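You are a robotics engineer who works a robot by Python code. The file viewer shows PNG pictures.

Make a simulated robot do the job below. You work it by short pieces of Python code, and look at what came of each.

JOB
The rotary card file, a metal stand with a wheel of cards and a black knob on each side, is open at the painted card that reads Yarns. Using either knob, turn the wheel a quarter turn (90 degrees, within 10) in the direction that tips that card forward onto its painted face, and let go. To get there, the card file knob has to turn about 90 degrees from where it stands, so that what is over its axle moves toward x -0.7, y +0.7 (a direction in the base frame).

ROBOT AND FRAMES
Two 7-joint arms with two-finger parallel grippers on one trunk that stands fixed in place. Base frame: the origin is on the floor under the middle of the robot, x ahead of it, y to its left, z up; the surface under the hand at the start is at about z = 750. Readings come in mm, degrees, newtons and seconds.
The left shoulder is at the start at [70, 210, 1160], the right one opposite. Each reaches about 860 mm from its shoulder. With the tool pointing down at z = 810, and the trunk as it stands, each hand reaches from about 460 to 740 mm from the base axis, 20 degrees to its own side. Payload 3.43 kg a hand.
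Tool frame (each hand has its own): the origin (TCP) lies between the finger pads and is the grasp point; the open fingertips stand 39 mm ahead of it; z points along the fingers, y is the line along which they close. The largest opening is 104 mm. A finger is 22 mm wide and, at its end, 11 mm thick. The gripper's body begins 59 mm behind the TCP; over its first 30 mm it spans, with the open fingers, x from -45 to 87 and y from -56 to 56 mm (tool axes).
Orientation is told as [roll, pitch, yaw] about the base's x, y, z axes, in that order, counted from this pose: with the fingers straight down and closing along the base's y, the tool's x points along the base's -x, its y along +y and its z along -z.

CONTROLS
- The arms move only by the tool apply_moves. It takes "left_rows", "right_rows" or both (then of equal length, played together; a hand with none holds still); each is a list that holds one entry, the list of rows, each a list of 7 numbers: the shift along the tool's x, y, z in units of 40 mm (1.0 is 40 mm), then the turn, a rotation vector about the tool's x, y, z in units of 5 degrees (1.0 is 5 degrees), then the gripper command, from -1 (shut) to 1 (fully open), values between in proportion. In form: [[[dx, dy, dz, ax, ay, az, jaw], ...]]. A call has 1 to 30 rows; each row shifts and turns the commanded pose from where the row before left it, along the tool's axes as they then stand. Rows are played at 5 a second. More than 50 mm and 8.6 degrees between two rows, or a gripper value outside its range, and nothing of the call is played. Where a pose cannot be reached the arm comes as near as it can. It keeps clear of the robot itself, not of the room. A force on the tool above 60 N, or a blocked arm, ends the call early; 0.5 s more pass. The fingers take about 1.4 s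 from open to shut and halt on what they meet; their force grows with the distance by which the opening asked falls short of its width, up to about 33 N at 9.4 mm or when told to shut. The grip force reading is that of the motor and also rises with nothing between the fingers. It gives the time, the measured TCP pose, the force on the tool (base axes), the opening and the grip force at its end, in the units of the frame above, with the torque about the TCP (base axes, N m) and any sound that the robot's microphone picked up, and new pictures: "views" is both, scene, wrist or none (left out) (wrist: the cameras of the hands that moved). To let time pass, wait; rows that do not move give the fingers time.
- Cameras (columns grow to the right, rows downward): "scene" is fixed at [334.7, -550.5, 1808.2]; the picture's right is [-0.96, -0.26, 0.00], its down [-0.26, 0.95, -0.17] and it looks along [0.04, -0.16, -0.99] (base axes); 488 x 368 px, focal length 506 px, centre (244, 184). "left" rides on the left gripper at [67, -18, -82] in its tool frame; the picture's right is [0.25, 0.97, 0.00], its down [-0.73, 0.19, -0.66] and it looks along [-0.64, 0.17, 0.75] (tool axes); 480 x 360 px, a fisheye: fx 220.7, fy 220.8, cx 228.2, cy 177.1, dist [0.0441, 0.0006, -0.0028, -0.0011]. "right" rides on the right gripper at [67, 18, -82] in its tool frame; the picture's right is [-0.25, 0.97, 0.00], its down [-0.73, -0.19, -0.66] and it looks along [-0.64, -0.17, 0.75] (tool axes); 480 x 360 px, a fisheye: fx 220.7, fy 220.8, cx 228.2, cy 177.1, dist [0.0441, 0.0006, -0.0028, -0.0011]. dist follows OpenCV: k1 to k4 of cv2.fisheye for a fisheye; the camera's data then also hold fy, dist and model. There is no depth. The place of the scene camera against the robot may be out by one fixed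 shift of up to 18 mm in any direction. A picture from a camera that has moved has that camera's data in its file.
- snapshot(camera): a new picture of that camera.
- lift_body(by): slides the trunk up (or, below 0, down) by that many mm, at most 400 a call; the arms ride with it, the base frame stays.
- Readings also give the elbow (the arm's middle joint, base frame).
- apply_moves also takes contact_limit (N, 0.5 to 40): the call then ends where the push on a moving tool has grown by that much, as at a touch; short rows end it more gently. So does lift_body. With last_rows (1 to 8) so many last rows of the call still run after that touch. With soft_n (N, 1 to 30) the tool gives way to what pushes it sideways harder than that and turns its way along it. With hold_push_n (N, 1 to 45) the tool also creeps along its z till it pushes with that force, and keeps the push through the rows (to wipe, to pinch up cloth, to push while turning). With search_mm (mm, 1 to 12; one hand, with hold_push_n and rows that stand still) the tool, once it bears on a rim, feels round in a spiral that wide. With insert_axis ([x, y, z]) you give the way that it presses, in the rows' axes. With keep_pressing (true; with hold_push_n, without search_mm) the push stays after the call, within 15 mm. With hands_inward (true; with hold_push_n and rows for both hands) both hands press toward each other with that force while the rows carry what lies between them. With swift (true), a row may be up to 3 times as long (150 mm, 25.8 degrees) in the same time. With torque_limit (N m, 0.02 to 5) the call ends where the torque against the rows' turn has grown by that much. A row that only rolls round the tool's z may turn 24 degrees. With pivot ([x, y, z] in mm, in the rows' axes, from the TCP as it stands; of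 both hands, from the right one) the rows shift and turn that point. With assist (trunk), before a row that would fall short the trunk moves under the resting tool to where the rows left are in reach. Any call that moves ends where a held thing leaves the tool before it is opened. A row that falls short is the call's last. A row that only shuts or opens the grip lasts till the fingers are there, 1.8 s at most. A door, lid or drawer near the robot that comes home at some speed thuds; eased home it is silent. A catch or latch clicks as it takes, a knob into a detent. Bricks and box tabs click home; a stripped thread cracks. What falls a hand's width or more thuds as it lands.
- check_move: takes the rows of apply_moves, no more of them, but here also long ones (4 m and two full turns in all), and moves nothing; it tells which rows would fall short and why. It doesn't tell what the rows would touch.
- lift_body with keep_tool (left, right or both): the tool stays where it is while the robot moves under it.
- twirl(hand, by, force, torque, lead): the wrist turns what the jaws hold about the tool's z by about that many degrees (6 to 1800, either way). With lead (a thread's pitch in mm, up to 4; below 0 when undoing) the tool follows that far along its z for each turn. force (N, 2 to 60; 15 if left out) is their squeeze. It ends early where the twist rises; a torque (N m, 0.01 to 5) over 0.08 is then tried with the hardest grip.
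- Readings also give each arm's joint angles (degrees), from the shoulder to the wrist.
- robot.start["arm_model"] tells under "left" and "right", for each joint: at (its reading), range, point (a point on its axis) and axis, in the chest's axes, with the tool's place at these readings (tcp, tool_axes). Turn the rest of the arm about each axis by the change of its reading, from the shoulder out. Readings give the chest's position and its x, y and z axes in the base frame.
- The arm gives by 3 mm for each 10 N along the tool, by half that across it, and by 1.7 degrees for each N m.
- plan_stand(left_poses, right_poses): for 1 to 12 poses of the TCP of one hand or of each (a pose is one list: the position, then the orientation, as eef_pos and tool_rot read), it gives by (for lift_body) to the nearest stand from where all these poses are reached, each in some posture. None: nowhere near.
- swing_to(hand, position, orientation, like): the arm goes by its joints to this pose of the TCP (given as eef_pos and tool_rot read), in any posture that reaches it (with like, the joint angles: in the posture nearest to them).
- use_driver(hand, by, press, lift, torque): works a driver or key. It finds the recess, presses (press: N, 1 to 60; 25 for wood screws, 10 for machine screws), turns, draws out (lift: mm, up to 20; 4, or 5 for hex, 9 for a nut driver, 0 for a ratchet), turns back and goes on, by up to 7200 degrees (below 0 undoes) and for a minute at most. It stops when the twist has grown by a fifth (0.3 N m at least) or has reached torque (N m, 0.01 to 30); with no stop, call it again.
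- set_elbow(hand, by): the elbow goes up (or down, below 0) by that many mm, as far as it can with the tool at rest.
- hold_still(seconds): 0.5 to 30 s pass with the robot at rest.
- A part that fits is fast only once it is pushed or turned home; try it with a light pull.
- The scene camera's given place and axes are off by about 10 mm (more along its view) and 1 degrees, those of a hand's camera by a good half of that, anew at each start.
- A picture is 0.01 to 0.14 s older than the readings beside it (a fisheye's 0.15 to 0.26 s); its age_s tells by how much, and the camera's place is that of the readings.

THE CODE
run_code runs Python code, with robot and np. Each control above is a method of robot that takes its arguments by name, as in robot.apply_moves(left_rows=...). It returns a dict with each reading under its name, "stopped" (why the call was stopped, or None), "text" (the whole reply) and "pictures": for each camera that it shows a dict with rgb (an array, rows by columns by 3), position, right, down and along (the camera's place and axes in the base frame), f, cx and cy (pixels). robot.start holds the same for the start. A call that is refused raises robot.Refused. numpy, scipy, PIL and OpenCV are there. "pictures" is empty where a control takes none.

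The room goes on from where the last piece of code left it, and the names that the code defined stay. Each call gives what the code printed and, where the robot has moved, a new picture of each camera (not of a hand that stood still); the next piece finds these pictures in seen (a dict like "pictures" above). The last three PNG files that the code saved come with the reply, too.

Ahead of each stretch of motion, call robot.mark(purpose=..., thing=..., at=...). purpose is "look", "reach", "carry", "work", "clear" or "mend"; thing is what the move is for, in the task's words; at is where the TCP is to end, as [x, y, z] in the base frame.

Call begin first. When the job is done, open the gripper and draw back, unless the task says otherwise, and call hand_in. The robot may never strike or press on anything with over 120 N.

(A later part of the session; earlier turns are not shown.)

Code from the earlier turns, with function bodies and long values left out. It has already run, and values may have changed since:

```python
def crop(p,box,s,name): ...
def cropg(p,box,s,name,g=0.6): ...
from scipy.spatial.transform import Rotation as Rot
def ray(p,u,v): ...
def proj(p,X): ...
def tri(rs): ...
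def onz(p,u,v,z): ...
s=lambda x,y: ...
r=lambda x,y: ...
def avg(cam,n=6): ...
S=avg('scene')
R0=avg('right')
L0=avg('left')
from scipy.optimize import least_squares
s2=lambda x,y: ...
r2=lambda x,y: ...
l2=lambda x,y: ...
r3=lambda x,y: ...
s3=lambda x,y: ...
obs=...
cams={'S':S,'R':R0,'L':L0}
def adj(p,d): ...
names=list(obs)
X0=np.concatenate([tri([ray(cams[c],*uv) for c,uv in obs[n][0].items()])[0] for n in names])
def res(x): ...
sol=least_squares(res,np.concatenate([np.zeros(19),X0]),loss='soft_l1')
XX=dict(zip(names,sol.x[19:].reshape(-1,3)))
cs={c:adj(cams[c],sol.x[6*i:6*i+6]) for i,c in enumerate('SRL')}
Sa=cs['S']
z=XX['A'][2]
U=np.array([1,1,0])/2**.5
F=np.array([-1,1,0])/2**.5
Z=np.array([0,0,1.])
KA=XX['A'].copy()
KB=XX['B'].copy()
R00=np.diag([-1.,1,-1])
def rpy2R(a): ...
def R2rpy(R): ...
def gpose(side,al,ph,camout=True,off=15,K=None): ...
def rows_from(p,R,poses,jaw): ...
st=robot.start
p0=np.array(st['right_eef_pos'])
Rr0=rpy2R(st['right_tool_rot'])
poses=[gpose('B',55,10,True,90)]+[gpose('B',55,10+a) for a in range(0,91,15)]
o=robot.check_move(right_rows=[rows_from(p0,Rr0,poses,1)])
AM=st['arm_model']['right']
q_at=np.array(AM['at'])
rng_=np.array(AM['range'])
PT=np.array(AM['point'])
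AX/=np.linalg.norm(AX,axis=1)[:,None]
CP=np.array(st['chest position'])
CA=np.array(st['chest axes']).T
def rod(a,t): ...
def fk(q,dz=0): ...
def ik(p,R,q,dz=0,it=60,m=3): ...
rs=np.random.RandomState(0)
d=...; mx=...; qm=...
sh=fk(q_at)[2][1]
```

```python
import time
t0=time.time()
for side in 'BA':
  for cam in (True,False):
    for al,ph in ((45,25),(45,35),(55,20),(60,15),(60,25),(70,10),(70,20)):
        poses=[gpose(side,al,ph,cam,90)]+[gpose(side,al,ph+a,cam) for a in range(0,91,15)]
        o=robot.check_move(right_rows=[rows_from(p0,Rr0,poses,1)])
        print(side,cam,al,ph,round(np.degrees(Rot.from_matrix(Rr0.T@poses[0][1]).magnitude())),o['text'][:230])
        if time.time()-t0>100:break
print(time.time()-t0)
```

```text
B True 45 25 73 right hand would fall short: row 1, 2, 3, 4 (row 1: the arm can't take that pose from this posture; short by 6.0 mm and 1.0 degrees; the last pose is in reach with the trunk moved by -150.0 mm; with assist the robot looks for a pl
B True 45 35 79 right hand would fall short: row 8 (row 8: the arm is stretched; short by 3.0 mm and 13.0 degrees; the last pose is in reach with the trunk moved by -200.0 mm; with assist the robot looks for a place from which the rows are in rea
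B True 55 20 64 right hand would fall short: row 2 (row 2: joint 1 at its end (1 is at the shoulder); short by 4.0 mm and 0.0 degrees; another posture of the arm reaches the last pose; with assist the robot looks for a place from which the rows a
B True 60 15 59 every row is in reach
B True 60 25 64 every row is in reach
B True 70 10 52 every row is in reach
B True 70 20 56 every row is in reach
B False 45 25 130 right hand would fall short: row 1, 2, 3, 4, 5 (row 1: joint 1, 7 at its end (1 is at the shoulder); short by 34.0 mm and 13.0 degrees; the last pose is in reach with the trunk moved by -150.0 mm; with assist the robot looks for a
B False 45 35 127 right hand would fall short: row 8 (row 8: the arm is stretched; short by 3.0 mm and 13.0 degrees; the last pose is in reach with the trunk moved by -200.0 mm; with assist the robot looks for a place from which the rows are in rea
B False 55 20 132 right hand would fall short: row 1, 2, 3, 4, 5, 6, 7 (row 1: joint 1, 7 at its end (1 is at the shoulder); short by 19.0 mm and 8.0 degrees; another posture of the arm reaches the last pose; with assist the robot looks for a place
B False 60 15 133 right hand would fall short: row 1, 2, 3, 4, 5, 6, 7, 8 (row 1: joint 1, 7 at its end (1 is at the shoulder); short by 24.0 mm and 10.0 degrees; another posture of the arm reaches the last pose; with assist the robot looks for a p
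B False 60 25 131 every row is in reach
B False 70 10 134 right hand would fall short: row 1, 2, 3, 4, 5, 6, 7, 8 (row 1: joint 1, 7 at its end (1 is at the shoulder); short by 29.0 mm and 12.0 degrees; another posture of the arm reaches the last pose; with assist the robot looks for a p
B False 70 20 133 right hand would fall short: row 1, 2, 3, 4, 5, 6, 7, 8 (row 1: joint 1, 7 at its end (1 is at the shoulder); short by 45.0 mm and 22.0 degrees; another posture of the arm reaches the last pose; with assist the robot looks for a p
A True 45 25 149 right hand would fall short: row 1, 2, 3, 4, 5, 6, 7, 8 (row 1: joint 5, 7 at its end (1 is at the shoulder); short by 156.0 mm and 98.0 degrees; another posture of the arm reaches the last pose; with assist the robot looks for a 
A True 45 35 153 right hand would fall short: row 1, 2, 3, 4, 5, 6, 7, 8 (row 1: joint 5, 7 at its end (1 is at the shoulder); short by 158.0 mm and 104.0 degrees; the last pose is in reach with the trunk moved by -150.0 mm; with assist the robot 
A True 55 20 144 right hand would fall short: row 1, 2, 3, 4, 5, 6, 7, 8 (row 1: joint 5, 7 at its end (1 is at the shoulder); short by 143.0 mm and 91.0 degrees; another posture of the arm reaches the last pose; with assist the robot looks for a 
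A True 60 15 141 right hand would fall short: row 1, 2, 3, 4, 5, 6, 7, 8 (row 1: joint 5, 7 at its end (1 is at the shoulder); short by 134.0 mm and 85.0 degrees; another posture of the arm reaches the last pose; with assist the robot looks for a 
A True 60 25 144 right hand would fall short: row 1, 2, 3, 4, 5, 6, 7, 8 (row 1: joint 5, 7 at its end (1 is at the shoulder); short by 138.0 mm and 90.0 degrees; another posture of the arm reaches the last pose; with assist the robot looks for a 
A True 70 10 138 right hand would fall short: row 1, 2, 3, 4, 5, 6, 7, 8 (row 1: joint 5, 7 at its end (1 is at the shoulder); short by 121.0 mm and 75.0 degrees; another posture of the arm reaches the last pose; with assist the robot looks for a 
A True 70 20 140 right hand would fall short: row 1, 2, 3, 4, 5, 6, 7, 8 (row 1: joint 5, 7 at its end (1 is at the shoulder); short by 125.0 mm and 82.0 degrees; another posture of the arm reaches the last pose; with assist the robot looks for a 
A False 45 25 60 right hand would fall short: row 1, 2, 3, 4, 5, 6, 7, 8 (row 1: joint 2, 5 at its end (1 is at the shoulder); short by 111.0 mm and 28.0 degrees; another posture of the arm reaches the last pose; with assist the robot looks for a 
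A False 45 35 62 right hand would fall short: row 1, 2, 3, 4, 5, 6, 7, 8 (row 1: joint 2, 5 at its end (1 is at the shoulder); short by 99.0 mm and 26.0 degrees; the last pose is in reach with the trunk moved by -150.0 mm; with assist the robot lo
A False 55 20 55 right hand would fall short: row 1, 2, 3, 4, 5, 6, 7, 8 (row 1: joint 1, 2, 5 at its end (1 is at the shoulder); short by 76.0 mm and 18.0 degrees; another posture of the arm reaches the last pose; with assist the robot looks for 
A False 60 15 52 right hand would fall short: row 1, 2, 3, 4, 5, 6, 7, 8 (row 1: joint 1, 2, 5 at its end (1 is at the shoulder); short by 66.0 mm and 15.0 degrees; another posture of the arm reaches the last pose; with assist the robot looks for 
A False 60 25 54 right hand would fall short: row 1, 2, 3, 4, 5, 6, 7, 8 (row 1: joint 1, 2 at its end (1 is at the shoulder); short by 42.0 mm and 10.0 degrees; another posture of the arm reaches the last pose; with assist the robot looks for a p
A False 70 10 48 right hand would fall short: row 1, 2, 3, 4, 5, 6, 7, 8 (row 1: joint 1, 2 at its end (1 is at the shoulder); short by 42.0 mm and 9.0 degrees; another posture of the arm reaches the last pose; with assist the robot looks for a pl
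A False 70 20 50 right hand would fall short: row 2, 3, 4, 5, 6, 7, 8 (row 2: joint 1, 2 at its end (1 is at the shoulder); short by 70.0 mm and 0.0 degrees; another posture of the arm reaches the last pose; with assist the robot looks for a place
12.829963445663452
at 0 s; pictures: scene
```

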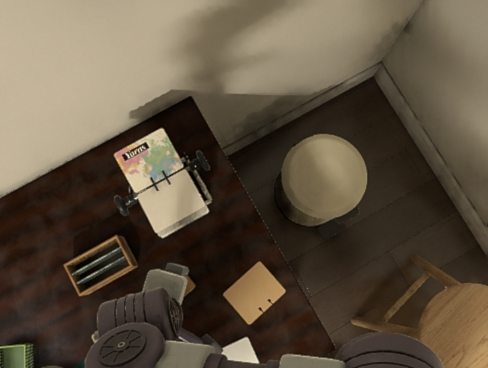

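```python
def interp(a,b,n,ease=True):
    rv=Rot.from_matrix(a[1].T@b[1]).as_rotvec();out=[]
    for i in range(1,n+1):
        t=i/n
        if ease:t=t*t*(3-2*t)
        out.append((a[0]+(b[0]-a[0])*t,a[1]@Rot.from_rotvec(rv*t).as_matrix()))
    return out
for al,ph,off in ((60,12,22),(60,15,22),(63,10,22),(63,13,22),(66,8,22),(66,11,22)):
  for dK in (0*F,-8*F-5*Z-4*U):
    K=KB+dK
    pre=gpose('B',al,ph,True,95,K)
    poses=interp((p0,Rr0),pre,10,False)+interp(pre,gpose('B',al,ph,True,off,K),3,False)+[gpose('B',al,ph+a,True,off,K) for a in range(8,97,8)]+[gpose('B',al,ph+92,True,70,K+20*Z)]
    o=robot.check_move(right_rows=[rows_from(p0,Rr0,poses,.3)])
    print(al,ph,dK,o['text'][:200])
al,ph,off=63,12,22
pre=gpose('B',al,ph,True,95)
poses=interp((p0,Rr0),pre,10,False)+interp(pre,gpose('B',al,ph,True,off),3,False)+[gpose('B',al,ph+a,True,off) for a in range(10,91,10)]
q=q_at.copy()
loc=lambda X:np.stack([-(X-KB)@U,(X-KB)@F,X[...,2]],-1)
for p,R in poses:
    q,n=ik(p,R,q);pts=fk(q)[2];print(q.round(),round(n,1),loc(pts[3:6]).round().tolist())
```

```text
60 12 [-0.  0.  0.] right hand would fall short: row 13 (row 13: joint 1 at its end (1 is at the shoulder); short by 8.0 mm and 0.0 degrees; another posture of the arm reaches the last pose; with assist the robot looks f
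60 12 [ 2.83 -8.49 -5.  ] right hand would fall short: row 12, 13 (row 12: joint 1 at its end (1 is at the shoulder); short by 11.0 mm and 0.0 degrees; another posture of the arm reaches the last pose; with assist the robot lo
60 15 [-0.  0.  0.] every row is in reach
60 15 [ 2.83 -8.49 -5.  ] right hand would fall short: row 13 (row 13: joint 1 at its end (1 is at the shoulder); short by 14.0 mm and 0.0 degrees; another posture of the arm reaches the last pose; with assist the robot looks 
63 10 [-0.  0.  0.] right hand would fall short: row 13 (row 13: joint 1 at its end (1 is at the shoulder); short by 8.0 mm and 0.0 degrees; another posture of the arm reaches the last pose; with assist the robot looks f
63 10 [ 2.83 -8.49 -5.  ] right hand would fall short: row 12, 13 (row 12: joint 1 at its end (1 is at the shoulder); short by 11.0 mm and 0.0 degrees; another posture of the arm reaches the last pose; with assist the robot lo
63 13 [-0.  0.  0.] every row is in reach
63 13 [ 2.83 -8.49 -5.  ] right hand would fall short: row 13 (row 13: joint 1 at its end (1 is at the shoulder); short by 12.0 mm and 0.0 degrees; another posture of the arm reaches the last pose; with assist the robot looks 
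66 8 [-0.  0.  0.] right hand would fall short: row 13 (row 13: joint 1 at its end (1 is at the shoulder); short by 11.0 mm and 0.0 degrees; another posture of the arm reaches the last pose; with assist the robot looks 
66 8 [ 2.83 -8.49 -5.  ] right hand would fall short: row 12, 13 (row 12: joint 1 at its end (1 is at the shoulder); short by 12.0 mm and 0.0 degrees; another posture of the arm reaches the last pose; with assist the robot lo
66 11 [-0.  0.  0.] every row is in reach
66 11 [ 2.83 -8.49 -5.  ] right hand would fall short: row 13 (row 13: joint 1 at its end (1 is at the shoulder); short by 12.0 mm and 0.0 degrees; another posture of the arm reaches the last pose; with assist the robot looks 
[-17. 126.   9. 102. -68.  30. 113.] 0.0 [[37.0, 362.0, 1355.0], [-141.0, 232.0, 1308.0], [-132.0, 194.0, 1244.0]]
[-15. 123.   5.  99. -66.  27. 103.] 0.0 [[57.0, 362.0, 1340.0], [-111.0, 218.0, 1297.0], [-103.0, 182.0, 1232.0]]
[-12. 119.   1.  96. -65.  26.  94.] 0.0 [[74.0, 363.0, 1324.0], [-81.0, 204.0, 1285.0], [-74.0, 169.0, 1219.0]]
[ -9. 116.  -3.  92. -63.  25.  84.] 0.0 [[89.0, 364.0, 1308.0], [-51.0, 191.0, 1273.0], [-45.0, 155.0, 1206.0]]
[ -7. 113.  -7.  88. -60.  26.  74.] 0.0 [[100.0, 364.0, 1293.0], [-21.0, 177.0, 1259.0], [-16.0, 141.0, 1192.0]]
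[ -6. 111. -10.  82. -57.  28.  64.] 0.0 [[106.0, 362.0, 1280.0], [8.0, 162.0, 1244.0], [14.0, 125.0, 1178.0]]
[ -8. 110. -12.  75. -53.  32.  55.] 0.1 [[107.0, 358.0, 1267.0], [35.0, 148.0, 1228.0], [44.0, 109.0, 1163.0]]
[-14. 108. -12.  67. -48.  39.  46.] 0.2 [[103.0, 350.0, 1256.0], [60.0, 134.0, 1210.0], [74.0, 92.0, 1148.0]]
[-24. 108.  -9.  57. -41.  48.  41.] 0.0 [[92.0, 338.0, 1242.0], [83.0, 119.0, 1189.0], [104.0, 74.0, 1133.0]]
[-40. 107.  -4.  45. -28.  59.  41.] 0.0 [[79.0, 325.0, 1219.0], [107.0, 108.0, 1164.0], [134.0, 55.0, 1117.0]]
[-47. 107.   1.  45. -24.  57.  44.] 0.1 [[74.0, 320.0, 1207.0], [100.0, 106.0, 1142.0], [123.0, 50.0, 1096.0]]
[-56. 107.   7.  45. -18.  56.  48.] 0.2 [[68.0, 315.0, 1194.0], [93.0, 103.0, 1120.0], [112.0, 46.0, 1074.0]]
[-63. 108.   3.  45.   1.  55.  64.] 0.6 [[60.0, 309.0, 1184.0], [95.0, 107.0, 1092.0], [100.0, 42.0, 1054.0]]
[-42. 105. -12.  59.  -0.  39.  56.] 0.0 [[90.0, 328.0, 1203.0], [103.0, 135.0, 1088.0], [101.0, 74.0, 1043.0]]
[-23. 102. -29.  69.   4.  26.  49.] 0.0 [[115.0, 346.0, 1206.0], [112.0, 163.0, 1074.0], [101.0, 104.0, 1028.0]]
[-14. 101. -43.  75.  14.  14.  46.] 0.0 [[127.0, 355.0, 1204.0], [122.0, 190.0, 1051.0], [101.0, 132.0, 1007.0]]
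[-11. 100. -50.  78.  26.   4.  41.] 0.1 [[133.0, 359.0, 1193.0], [131.0, 213.0, 1022.0], [101.0, 156.0, 982.0]]
[-11.  96. -54.  79.  37.  -3.  33.] 0.1 [[138.0, 362.0, 1169.0], [138.0, 232.0, 986.0], [101.0, 174.0, 953.0]]
[-11.  90. -55.  76.  47.  -7.  24.] 0.1 [[143.0, 368.0, 1135.0], [142.0, 247.0, 944.0], [101.0, 188.0, 921.0]]
[-10.  83. -54.  71.  55.  -7.  15.] 0.2 [[144.0, 377.0, 1090.0], [142.0, 258.0, 899.0], [101.0, 196.0, 888.0]]
[ -7.  74. -53.  61.  62.  -2.   8.] 0.3 [[136.0, 389.0, 1039.0], [138.0, 264.0, 852.0], [101.0, 197.0, 854.0]]
[ -2.  64. -50.  46.  68.   7.   6.] 0.0 [[109.0, 400.0, 981.0], [127.0, 262.0, 804.0], [101.0, 193.0, 819.0]]
at 0 s; pictures: scene
```

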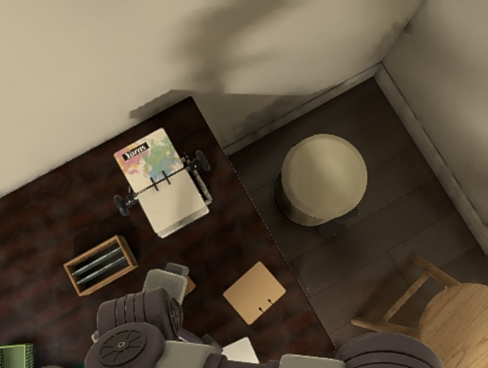

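```python
al,ph,off=64,15,22
pre=gpose('B',al,ph,True,90)
ts=[.03,.1,.2,.31,.43,.55,.67,.78,.88,.95,.99,1]
rv=Rot.from_matrix(Rr0.T@pre[1]).as_rotvec()
poses=[(p0+(pre[0]-p0)*t+Z*12*np.sin(np.pi*t),Rr0@Rot.from_rotvec(rv*t).as_matrix()) for t in ts]
JO=0.4
rows=rows_from(p0,Rr0,poses,[1+(JO-1)*t for t in ts])
c=robot.check_move(right_rows=[rows]);print(c['text'])
if 'every row' in c['text']:
    robot.mark(purpose='reach',thing='card file knob',at=[float(v) for v in gpose('B',al,ph,True,off)[0]])
    o=robot.apply_moves(right_rows=[rows]);print(o['text']);print(pre[0],R2rpy(pre[1]))
```

```text
every row is in reach
time: 3.6
left_eef_pos: [305.9, -25.3, 1028.3]
left_tool_rot: [0.0, -0.1, 0.1]
left_wrist_force: [0.5, 0.1, -0.3]
left_ft_torque: [0.02, -0.01, -0.01]
left_finger_gap: 104.3
left_finger_force: 0.0
left_joint angles: [124.0, 2.8, -92.7, 127.5, -67.1, 26.0, -140.8]
left_elbow: [364.6, 196.4, 1358.5]
right_eef_pos: [404.3, -736.0, 937.7]
right_tool_rot: [-16.4, -24.9, 52.4]
right_wrist_force: [-0.3, -0.8, 0.3]
right_ft_torque: [-0.02, 0.02, 0.0]
right_finger_gap: 73.6
right_finger_force: 0.1
right_joint angles: [-34.7, 106.0, -5.1, 51.0, -30.1, 51.3, 39.1]
right_elbow: [147.7, -549.9, 1220.8]
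right joints allow a turn about the tool's z of: [160.0, -290.0]
trunk travel left (down, up): [-655.0, 285.0]
chest position: [-5.7, -1.0, 1161.1]
chest axes: [[1.0, 0.0, 0.0057], [0.0, 1.0, 0.0012], [-0.0057, -0.0012, 1.0]]
[ 400.83 -736.87  938.37] [-16.6  -25.05  52.19]
at 4 s; pictures: scene, right
```

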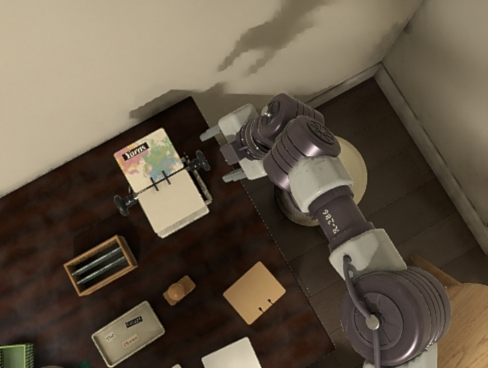

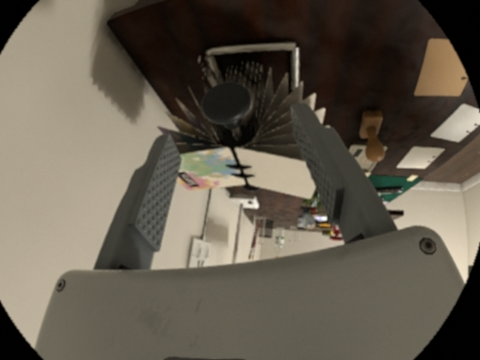

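```python
R1=avg('right',8);S1=avg('scene',6);o1=o
print({a:b for a,b in R1.items() if a!='rgb'})
cropg(R1,(185,60,275,150),11,'r.png',.45)
cropg(R1,(140,25,340,205),5,'l.png',.5)
cropg(S1,(170,95,290,215),8,'s.png',.6)
print(proj(R1,KB))
```

```text
{'position': array([ 315.6, -783.7,  976.9]), 'right': array([-0.52,  0.84, -0.14]), 'down': array([0.23, 0.3 , 0.93]), 'along': array([ 0.82,  0.45, -0.35]), 'f': 220.7, 'cx': 228.2, 'cy': 177.1, 'fy': 220.8, 'dist': array([ 0.04,  0.  , -0.  , -0.  ]), 'model': 'fisheye', 'age_s': 0.217}
[228.24 101.08]
at 4 s; pictures: r.png, l.png, s.png
```

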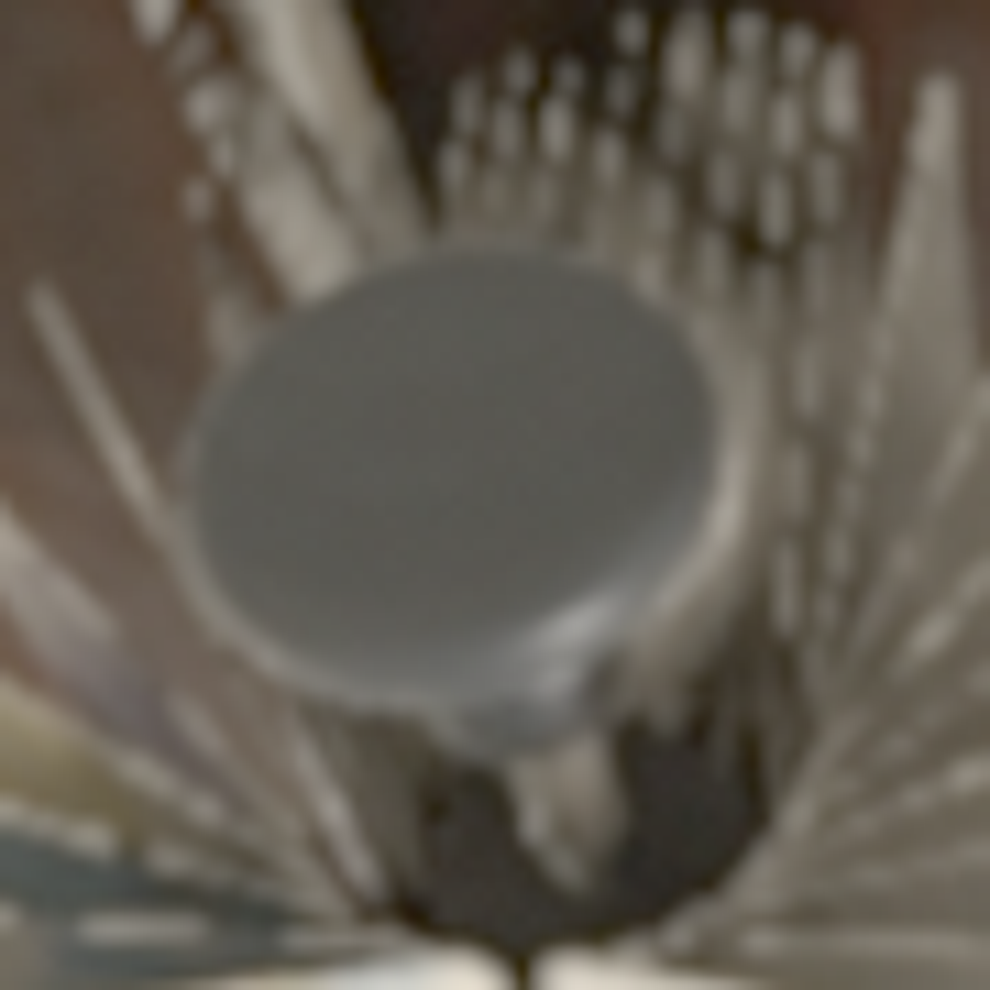

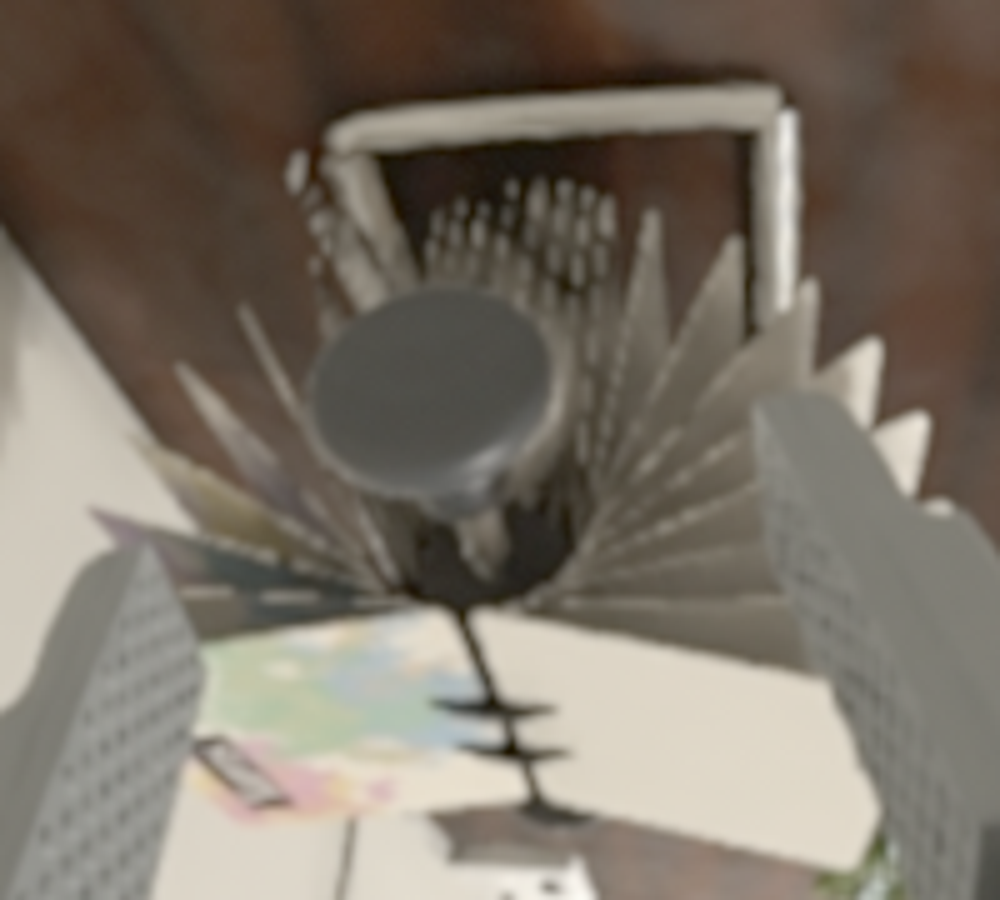

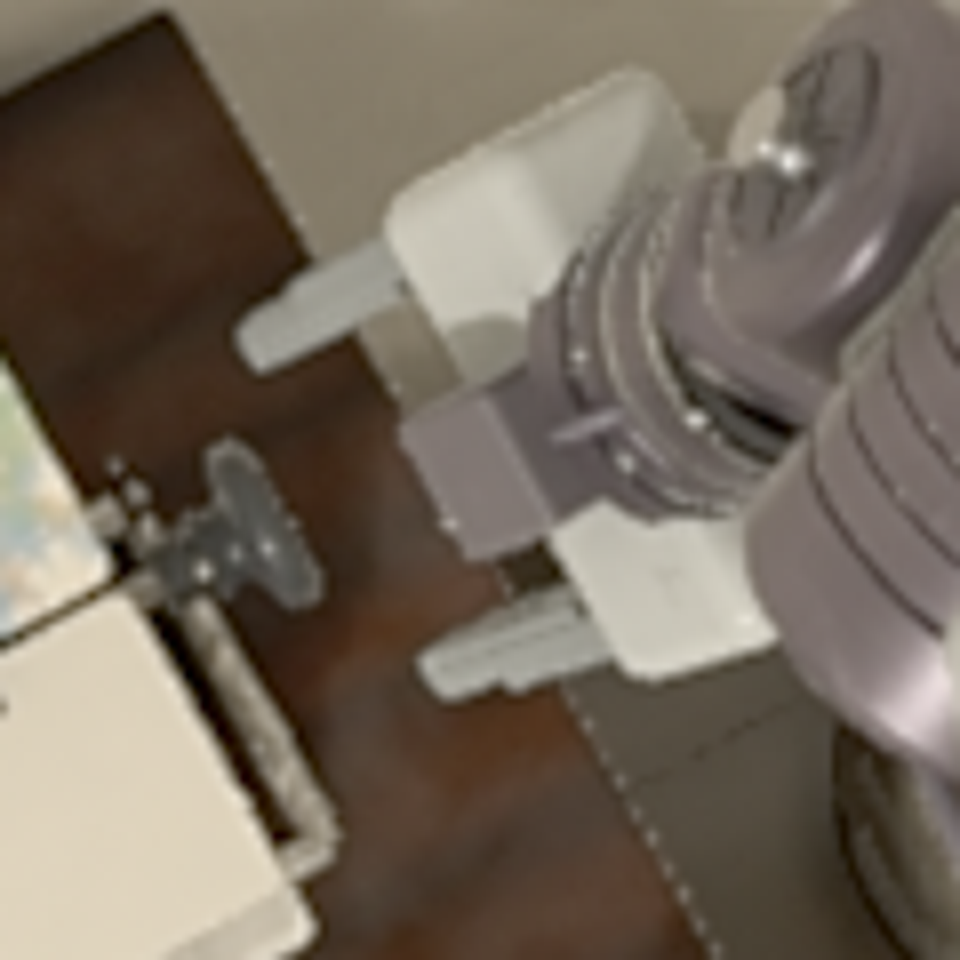

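```python
cropg(R1,(345,25,480,180),6,'r.png',.6)
cropg(S1,(80,250,300,368),5,'s.png',.6)
cropg(R1,(90,0,150,60),8,'l.png',.6)
p1=np.array(o1['right_eef_pos']);Rr1=rpy2R(o1['right_tool_rot'])
for y in (-36.8,36.8):
    for x in (-11,0,11):
        X=p1+Rr1@np.array([x,y,39]);print(x,y,(proj(R1,X)+.5-[140,25])*5,(proj(Sa,X)+.5-[170,95])*8)
print(Rr1.T@(R1['position']-p1),Rr0.T@(R0['position']-p0))
```

```text
-11 -36.8 [202.77 671.37] [230.95 358.62]
0 -36.8 [171.89 607.47] [268.21 337.78]
11 -36.8 [139.21 538.76] [305.03 317.2 ]
-11 36.8 [735.81 555.26] [390.81 643.94]
0 36.8 [726.26 480.97] [426.73 621.58]
11 36.8 [715.   400.72] [462.22 599.49]
[ 66.86  18.53 -82.86] [ 67.8  17.5 -81. ]
at 4 s; pictures: r.png, s.png, l.png
```

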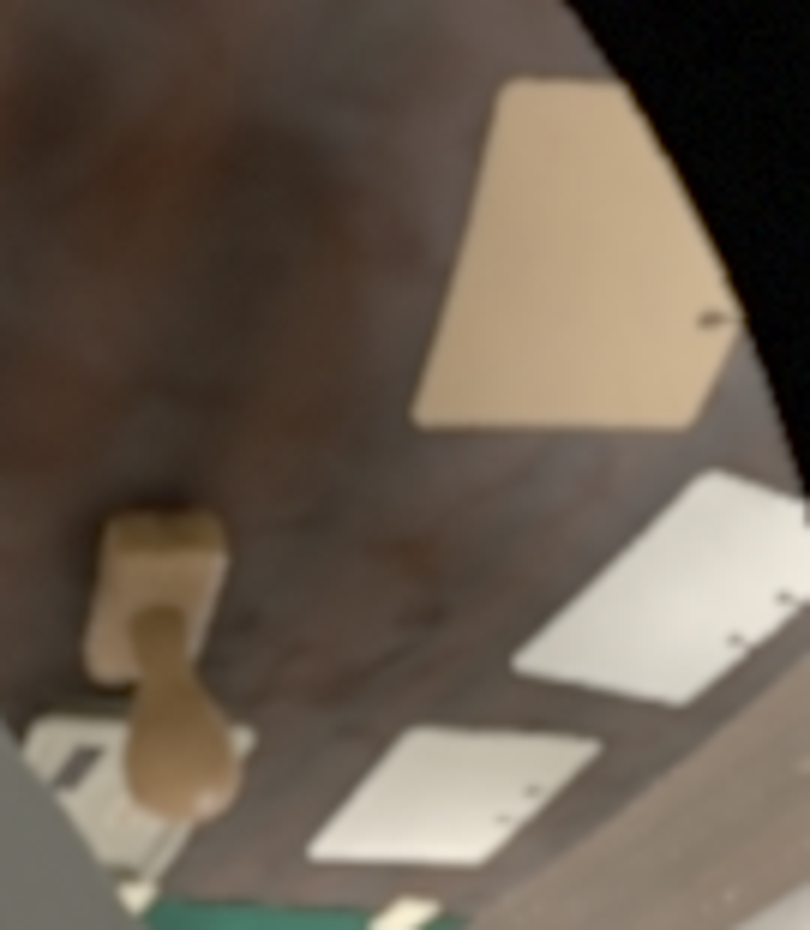

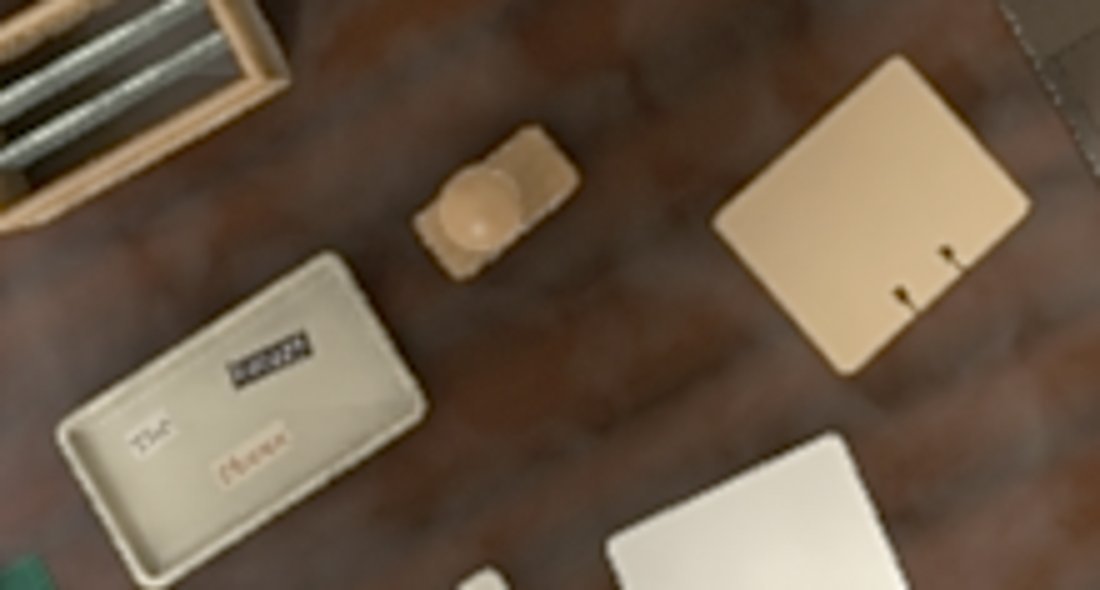

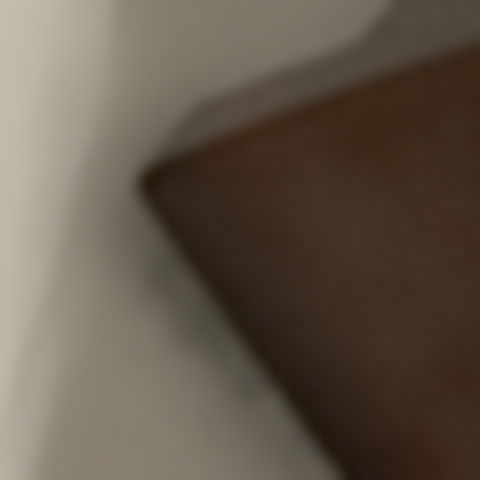

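```python
q1=lambda x,y:(345+x/6-.5,25+y/6-.5)
q2=lambda x,y:(140+x/5-.5,25+y/5-.5)
s4=lambda x,y:(80+x/5-.5,250+y/5-.5)
s5=lambda x,y:(170+x/8-.5,95+y/8-.5)
obs['B'][0]['Q']=(226.7,103.0)
obs['tan1'][0]['Q']=q1(503,82);obs['tan2'][0]['Q']=q1(413,425);obs['w1'][0]['Q']=q1(511,665);obs['w1'][0]['S']=s4(607,542)
obs['w2a'][0]['Q']=q1(408,729);obs['w2b'][0]['Q']=q1(307,858);obs['h1'][0]['Q']=q1(532,791);obs['h2'][0]['Q']=q1(503,820)
obs['tc'][0]['Q']=(90+138/8-.5,180/8-.5)
obs['stamp']=({'S':s4(479,208),'R':r2(398,301),'Q':q1(182,762)},None)
obs['tanh']=({'S':s4(902,294),'Q':q1(711,319)},750)
obs['fcA'][0]['Q']=q2(858,868)
obs['baseB'][0]['Q']=q2(785,100)
cams={'S':S,'R':R0,'L':L0,'Q':R1}
names=list(obs)
X0=np.concatenate([tri([ray(cams[c],*uv) for c,uv in obs[n][0].items()])[0] for n in names])
def mk(x):
    m=x[6:12]
    return {'S':adj(S,x[:6]),'L':adj(L0,x[12:18]),'R':adj(R0,np.r_[Rr0@m[:3],Rr0@m[3:]]+x[19:25]),'Q':adj(R1,np.r_[Rr1@m[:3],Rr1@m[3:]])}
tips=[('Q',-1,11,q2(148,542)),('Q',-1,-11,q2(205,670)),('Q',1,11,q2(755,405)),('Q',1,-11,q2(765,550)),('R',-1,11,r(598,388)),('R',-1,-11,r(686,548)),('R',1,11,r2(737,393)),('R',1,-11,r2(741,510))]
def res(x):
    cs=mk(x)
    out=list(x[:3]/10)+list(x[3:6]/.7)+list(x[6:9]/3.5)+list(x[9:12]/.4)+list(x[12:15]/4)+list(x[15:18]/.5)+[x[18]/4]+list(x[19:22]/2)+list(x[22:25]/.25)+[x[25]/1.5]
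    X=x[26:].reshape(-1,3)
    for n,p in zip(names,X):
        for c,uv in obs[n][0].items(): out+=list((proj(cs[c],p)-uv)/(2 if n in('baseB','tc') else .6))
        if obs[n][1]: out.append((p[2]-750-x[18])/.7)
    for c,sg,xx,uv in tips:
        p,R,g=(p1,Rr1,73.6) if c=='Q' else (p0,Rr0,104)
        out+=list((proj(cs[c],p+R@np.array([xx,sg*(g/2+x[25]),39]))-uv)/1.5)
    out+=list((proj(cs['S'],p1+Rr1@np.array([-11,-36.8-x[25],39]))-s5(256,375))/1.)
    out+=list((proj(cs['S'],p1+Rr1@np.array([-11,36.8+x[25],39]))-s5(414,658))/1.)
    out.append((X[0,2]-X[1,2])/.5);out.append((X[3,2]-X[4,2])/.5)
    return np.array(out)
sol=least_squares(res,np.concatenate([np.zeros(26),X0]),loss='soft_l1')
print(sol.cost,sol.x[:26]);print(res(sol.x)[-22:])
XX=dict(zip(names,sol.x[26:].reshape(-1,3)));cs=mk(sol.x)
for n in names: print(n,XX[n],[(proj(cs[c],XX[n])-uv).round(1).tolist() for c,uv in obs[n][0].items()])
d=XX['A']-XX['B'];print(np.linalg.norm(d),np.degrees(np.arctan2(d[1],d[0])))
print('tool',Rr1.T@(XX['B']-p1))
a=ray(cs['Q'],185+178/11-.5,60+530/11-.5)[1];b=ray(cs['Q'],185+750/11-.5,60+430/11-.5)[1]
print('dia',2*np.tan(np.arccos(a@b)/2)*np.linalg.norm(XX['B']-cs['Q']['position']))
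```

```text
15.523988627663584 [-8.27 -6.57 -1.26  0.57  0.53  0.32  0.93 -2.56  0.42  0.05 -0.3  -0.09
  1.9   0.92  1.32  0.18 -0.4   0.49 -2.26  2.68  0.16  1.4  -0.17 -0.13
  0.03  0.99]
[ 0.37 -0.61  1.15  0.01 -1.39 -0.92 -0.34  0.32 -0.83 -0.27 -0.12  1.64
  0.14 -0.8   0.41  0.67 -0.78 -0.56 -0.22  0.55  0.02  0.12]
A [ 573.1  -600.95  860.07] [[-0.0, -0.0], [0.0, -0.0]]
B [ 449.05 -724.9   860.06] [[-0.1, 0.5], [-0.2, 0.3], [-0.0, -0.1]]
ycB [ 535.23 -759.31  895.72] [[0.1, -0.0], [0.1, 0.0]]
fcB [ 416.26 -641.85  896.5 ] [[-0.2, -0.2], [0.1, -0.2]]
fcA [ 487.33 -569.31  896.44] [[0.8, -0.5], [0.6, -0.1], [-0.2, 0.4]]
hB [ 474.5  -698.8   884.69] [[0.2, -0.0], [0.1, 0.1]]
baseB [ 421.45 -665.74  751.13] [[-0.5, -0.7], [0.1, 0.0], [0.4, -0.1]]
tan1 [ 291.74 -572.78  747.58] [[-0.0, 0.0], [-0.1, 0.1], [0.1, 0.1]]
tan2 [ 346.43 -487.86  748.03] [[-0.2, -0.3], [0.1, 0.0], [0.3, -0.2], [0.1, -0.2]]
w1 [ 352.95 -354.03  747.56] [[-0.2, 0.0], [-0.2, 0.2], [0.0, 0.1], [0.1, 0.3]]
w2a [ 395.91 -332.1   747.33] [[0.1, 0.1], [-0.3, -0.0], [0.3, 0.3]]
w2b [ 461.88 -255.73  747.96] [[-0.0, 0.1], [0.1, 0.1], [0.1, -0.5]]
w2c [ 399.8  -202.08  747.77] [[-0.1, -0.1], [0.1, 0.1]]
h1 [ 365.28 -255.34  747.71] [[0.1, 0.2], [-0.1, -0.1], [0.0, 0.0]]
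h2 [ 381.39 -236.42  747.76] [[-0.0, 0.1], [0.0, -0.1], [0.0, -0.0]]
bx1 [ 662.99 -462.13  800.61] [[0.1, -0.2], [0.1, -0.1], [-0.0, 0.2]]
bx2 [ 578.44 -546.35  803.12] [[-0.5, 0.4], [-0.7, -0.2]]
bx3 [ 530.29 -495.94  800.56] [[-0.1, 0.1], [-0.1, -0.0]]
bx4 [ 611.97 -412.54  802.28] [[0.0, -0.1], [0.1, -0.0]]
bx3b [ 530.43 -494.83  747.83] [[-0.2, 0.0], [-0.2, -0.2], [0.2, 0.0]]
tc [ 526.83 -875.01  747.69] [[0.6, 0.7], [-0.6, -0.1], [-0.4, 0.8]]
stamp [ 433.18 -472.33  807.1 ] [[0.6, 0.0], [0.2, 0.1], [-0.3, 0.1]]
tanh [ 264.33 -480.04  747.81] [[0.1, 0.1], [-0.1, -0.1]]
175.35618281862318 44.97635944261956
tool [-0.06 -3.34 90.24]
dia 43.76365157204556
at 4 s; pictures: none, as the robot has not moved
```

```python
KB=XX['B'].copy()
for al,ph,off in ((64,15,22),(65,16,22),(66,15,22),(66,17,22),(68,15,22)):
  for dK in (0*F,-4*F-3*Z):
    K=KB+dK
    poses=interp((p1,Rr1),gpose('B',al,ph,True,off,K),6)+[gpose('B',al,ph+a,True,off,K) for a in range(5,96,5)]+[gpose('B',al,ph+90,True,60,K+20*Z)]
    print(al,ph,dK,robot.check_move(right_rows=[rows_from(p1,Rr1,poses,.4)])['text'][:160])
```

```text
64 15 [-0.  0.  0.] every row is in reach
64 15 [ 2.83 -2.83 -3.  ] every row is in reach
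65 16 [-0.  0.  0.] every row is in reach
65 16 [ 2.83 -2.83 -3.  ] every row is in reach
66 15 [-0.  0.  0.] every row is in reach
66 15 [ 2.83 -2.83 -3.  ] every row is in reach
66 17 [-0.  0.  0.] every row is in reach
66 17 [ 2.83 -2.83 -3.  ] every row is in reach
68 15 [-0.  0.  0.] every row is in reach
68 15 [ 2.83 -2.83 -3.  ] every row is in reach
at 4 s; pictures: scene
```

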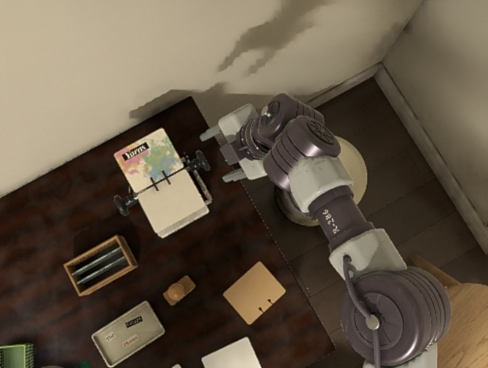

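```python
al,ph,off=64,15,22
G=gpose('B',al,ph,True,off)
poses=interp((p1,Rr1),G,7)
robot.mark(purpose='reach',thing='card file knob',at=[float(v) for v in G[0]])
o=robot.apply_moves(right_rows=[rows_from(p1,Rr1,poses,list(np.linspace(.37,.2,7)))]);print(o['text']);print(G[0],R2rpy(G[1]))
o2=o;p2=np.array(o['right_eef_pos']);Rr2=rpy2R(o['right_tool_rot'])
mm=sol.x[6:12]
def hc(p,R): return adj(p,np.r_[R@mm[:3],R@mm[3:]])
R2=avg('right',6);S2=avg('scene',4)
print(proj(hc(R2,Rr2),KB),Rr2.T@(KB-p2))
cropg(R2,(150,80,330,240),6,'r.png',.5)
cropg(S2,(160,110,270,220),8,'s.png',.6)
```

```text
time: 5.5
left_eef_pos: [305.6, -25.2, 1028.4]
left_tool_rot: [0.0, -0.1, 0.1]
left_wrist_force: [-0.4, 0.7, -0.4]
left_ft_torque: [0.02, 0.04, 0.01]
left_finger_gap: 104.3
left_finger_force: 0.0
left_joint angles: [124.0, 2.8, -92.7, 127.5, -67.1, 26.0, -140.7]
left_elbow: [364.6, 196.4, 1358.5]
right_eef_pos: [439.2, -731.4, 878.2]
right_tool_rot: [-16.9, -25.2, 52.1]
right_wrist_force: [-0.1, 1.8, 0.2]
right_ft_torque: [0.03, -0.01, -0.03]
right_finger_gap: 64.0
right_finger_force: 0.0
right_joint angles: [-65.3, 106.9, 13.8, 45.5, -11.9, 50.6, 52.5]
right_elbow: [181.4, -547.5, 1178.8]
right joints allow a turn about the tool's z of: [130.0, -250.0]
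trunk travel left (down, up): [-655.0, 285.0]
chest position: [-5.7, -1.0, 1161.1]
chest axes: [[1.0, 0.0, 0.0057], [0.0, 1.0, 0.0013], [-0.0057, -0.0013, 1.0]]
[ 438.61 -728.1   879.16] [-16.6  -25.05  52.19]
[235.36 151.83] [-2.4   2.54 21.36]
at 5 s; pictures: scene, right, r.png, s.png
```

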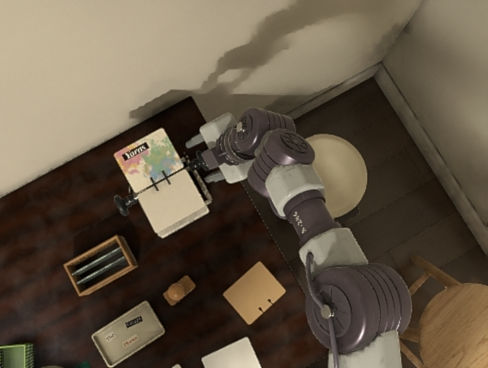

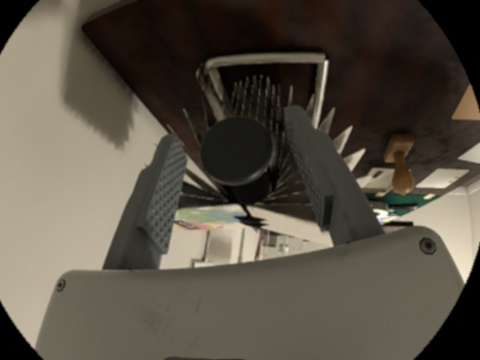

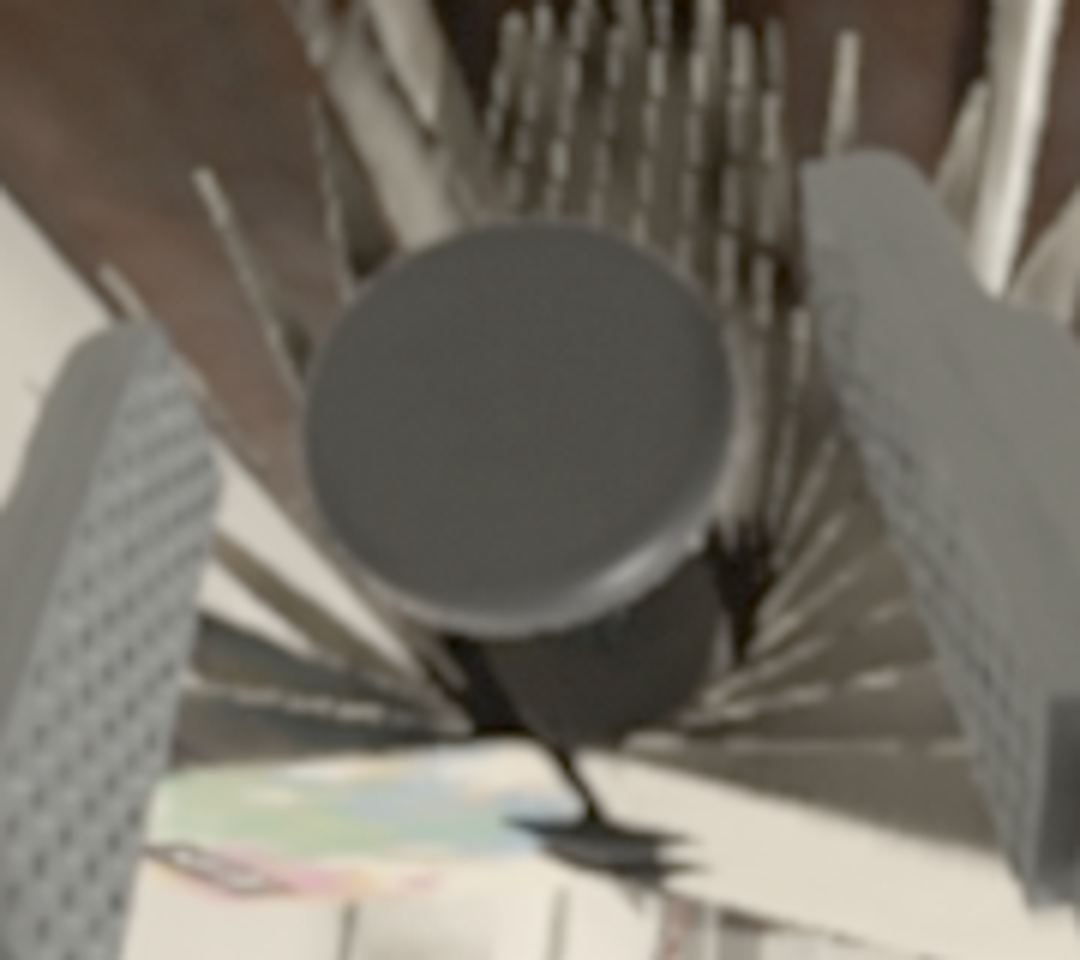

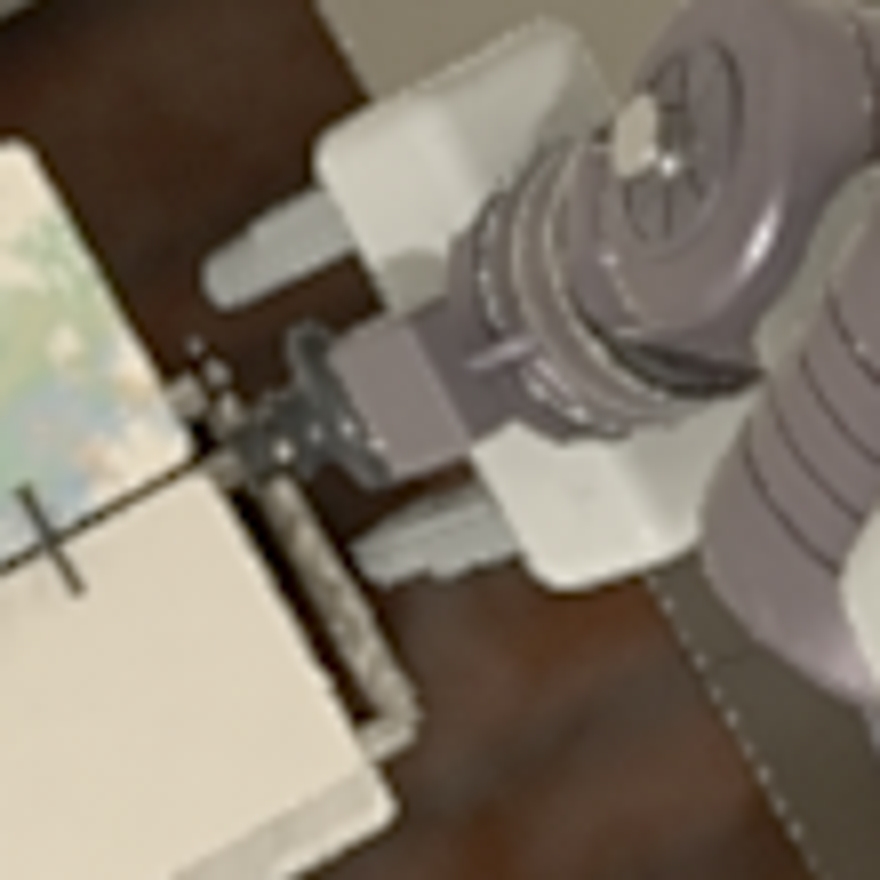

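```python
oo,dd=ray(hc(R2,Rr2),236.7,150.8)
K2=oo+dd*((KB-oo)@dd);kt=Rr2.T@(K2-p2);print(K2,kt)
robot.mark(purpose='reach',thing='card file knob',at=[float(v) for v in p2+Rr2[:,1]*kt[1]])
dy=float(kt[1])/40
o=robot.apply_moves(right_rows=[[[0,dy*.6,0,0,0,0,.08],[0,dy*.4,0,0,0,0,-.04],[0,0,0,0,0,0,-1],[0,0,0,0,0,0,-1]]]);print(o['text'])
o3=o;p3=np.array(o['right_eef_pos']);Rr3=rpy2R(o['right_tool_rot'])
R3=avg('right',6);S3=avg('scene',4)
print(proj(hc(R3,Rr3),K2),Rr3.T@(K2-p3))
cropg(R3,(150,80,330,240),6,'r.png',.5)
```

```text
[ 448.46 -724.48  859.45] [-2.11  3.39 21.66]
time: 7.0
left_eef_pos: [305.7, -25.2, 1028.3]
left_tool_rot: [0.0, -0.1, 0.0]
left_wrist_force: [-0.1, -0.4, 0.0]
left_mean force: [0.29, 0.19, -0.07]
left_ft_torque: [0.01, 0.03, 0.0]
left_finger_gap: 104.3
left_finger_force: 0.0
left_joint angles: [124.0, 2.8, -92.7, 127.5, -67.1, 26.0, -140.7]
left_elbow: [364.6, 196.4, 1358.5]
right_eef_pos: [435.4, -727.6, 876.8]
right_tool_rot: [-17.0, -25.3, 52.1]
right_wrist_force: [2.1, -1.2, 2.4]
right_mean force: [1.41, -1.1, 1.57]
right_ft_torque: [-0.02, -0.08, -0.03]
right_finger_gap: 42.0
right_finger_force: 31.7
right_joint angles: [-62.3, 106.3, 12.2, 47.7, -13.4, 49.1, 51.4]
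right_elbow: [173.3, -548.5, 1180.9]
right joints allow a turn about the tool's z of: [130.0, -260.0]
trunk travel left (down, up): [-655.0, 285.0]
chest position: [-5.6, -1.0, 1161.1]
chest axes: [[1.0, 0.0, 0.0057], [0.0, 1.0, 0.0012], [-0.0057, -0.0012, 1.0]]
[229.19 148.65] [-2.07 -2.13 21.74]
at 7 s; pictures: scene, right, r.png
```

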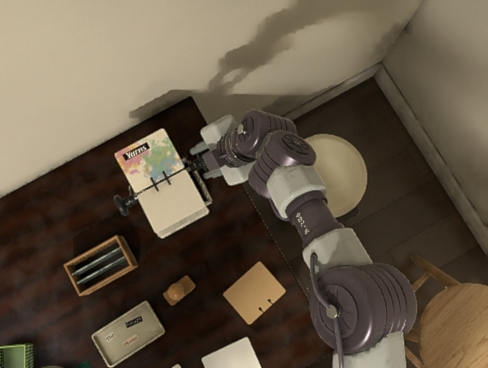

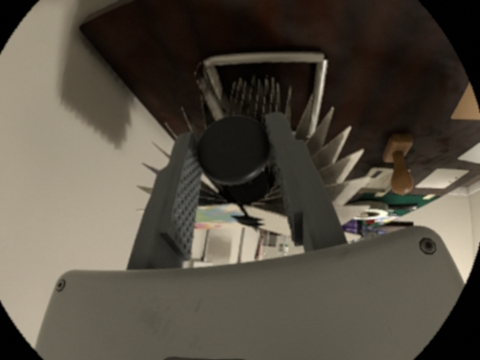

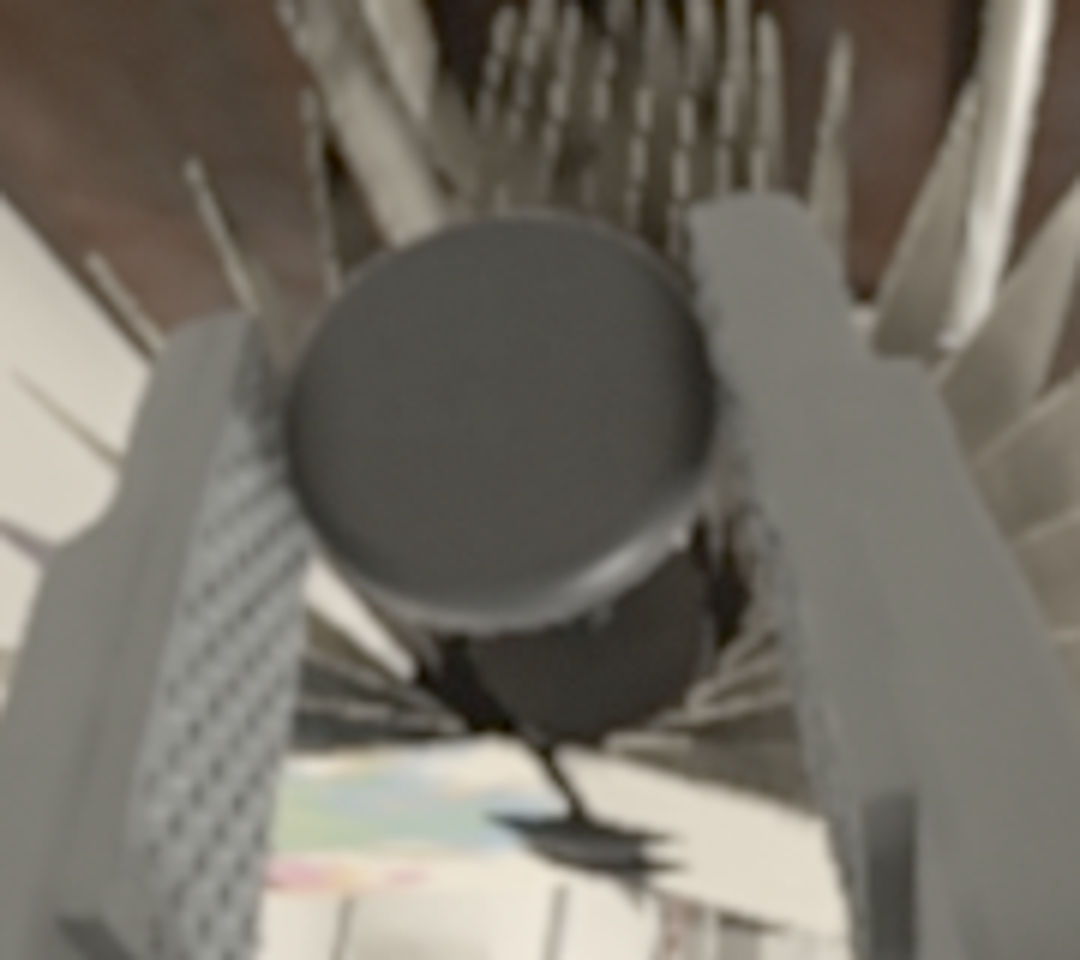

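```python
piv=np.array([-2.,0,21.7]);K3=p3+Rr3@piv
axt=Rr3.T@(-U);print(axt)
def turned(a):
    Q=Rot.from_rotvec(-U*np.radians(a)).as_matrix();return K3+Q@(p3-K3),Q@Rr3
c=robot.check_move(right_rows=[rows_from(p3,Rr3,[turned(a) for a in range(4,93,4)],-1)]);print(c['text'])
steps=[1,2,3]+[4]*12+[3,2,1]
if 'every row' in c['text']:
    robot.mark(purpose='work',thing='card file knob',at=[float(v) for v in turned(90)[0]])
    o=robot.apply_moves(right_rows=[[[0,0,0]+[float(v) for v in axt*a/5]+[-1] for a in steps]],pivot=piv.tolist());print(o['text'])
    p4=np.array(o['right_eef_pos']);Rr4=rpy2R(o['right_tool_rot'])
    print(K3,p4+Rr4@piv,np.degrees(Rot.from_matrix(Rr4@Rr3.T).as_rotvec()))
    R4=avg('right',6);S4=avg('scene',4)
    cropg(R4,(120,50,360,250),4,'r.png',.5)
    cropg(S4,(100,110,330,330),4,'s.png',.6)
```

```text
[ 0.9  -0.01 -0.44]
every row is in reach
time: 10.8
left_eef_pos: [305.3, -24.8, 1028.4]
left_tool_rot: [0.0, -0.1, 0.1]
left_wrist_force: [-0.2, -0.4, -0.6]
left_ft_torque: [0.01, 0.02, -0.01]
left_finger_gap: 104.3
left_finger_force: 0.0
left_joint angles: [123.9, 2.8, -92.8, 127.3, -67.1, 26.0, -140.9]
left_elbow: [368.2, 197.8, 1358.9]
right_eef_pos: [427.0, -717.5, 866.6]
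right_tool_rot: [-76.7, -6.6, 70.4]
right_wrist_force: [-1.9, -1.8, 6.1]
right_ft_torque: [-0.15, 0.05, 0.09]
right_finger_gap: 42.0
right_finger_force: 31.8
right_joint angles: [-4.4, 87.3, -58.5, 74.2, 46.7, -7.5, 20.1]
right_elbow: [80.4, -561.2, 1116.1]
right joints allow a turn about the tool's z of: [150.0, -190.0]
trunk travel left (down, up): [-655.0, 285.0]
chest position: [-8.2, -0.8, 1162.2]
chest axes: [[1.0, -0.0002, 0.0071], [0.0002, 1.0, 0.0004], [-0.0071, -0.0004, 1.0]]
[ 446.96 -723.07  858.89] [ 447.75 -722.17  861.87] [-42.44 -42.21   0.13]
at 11 s; pictures: scene, right, r.png, s.png
```

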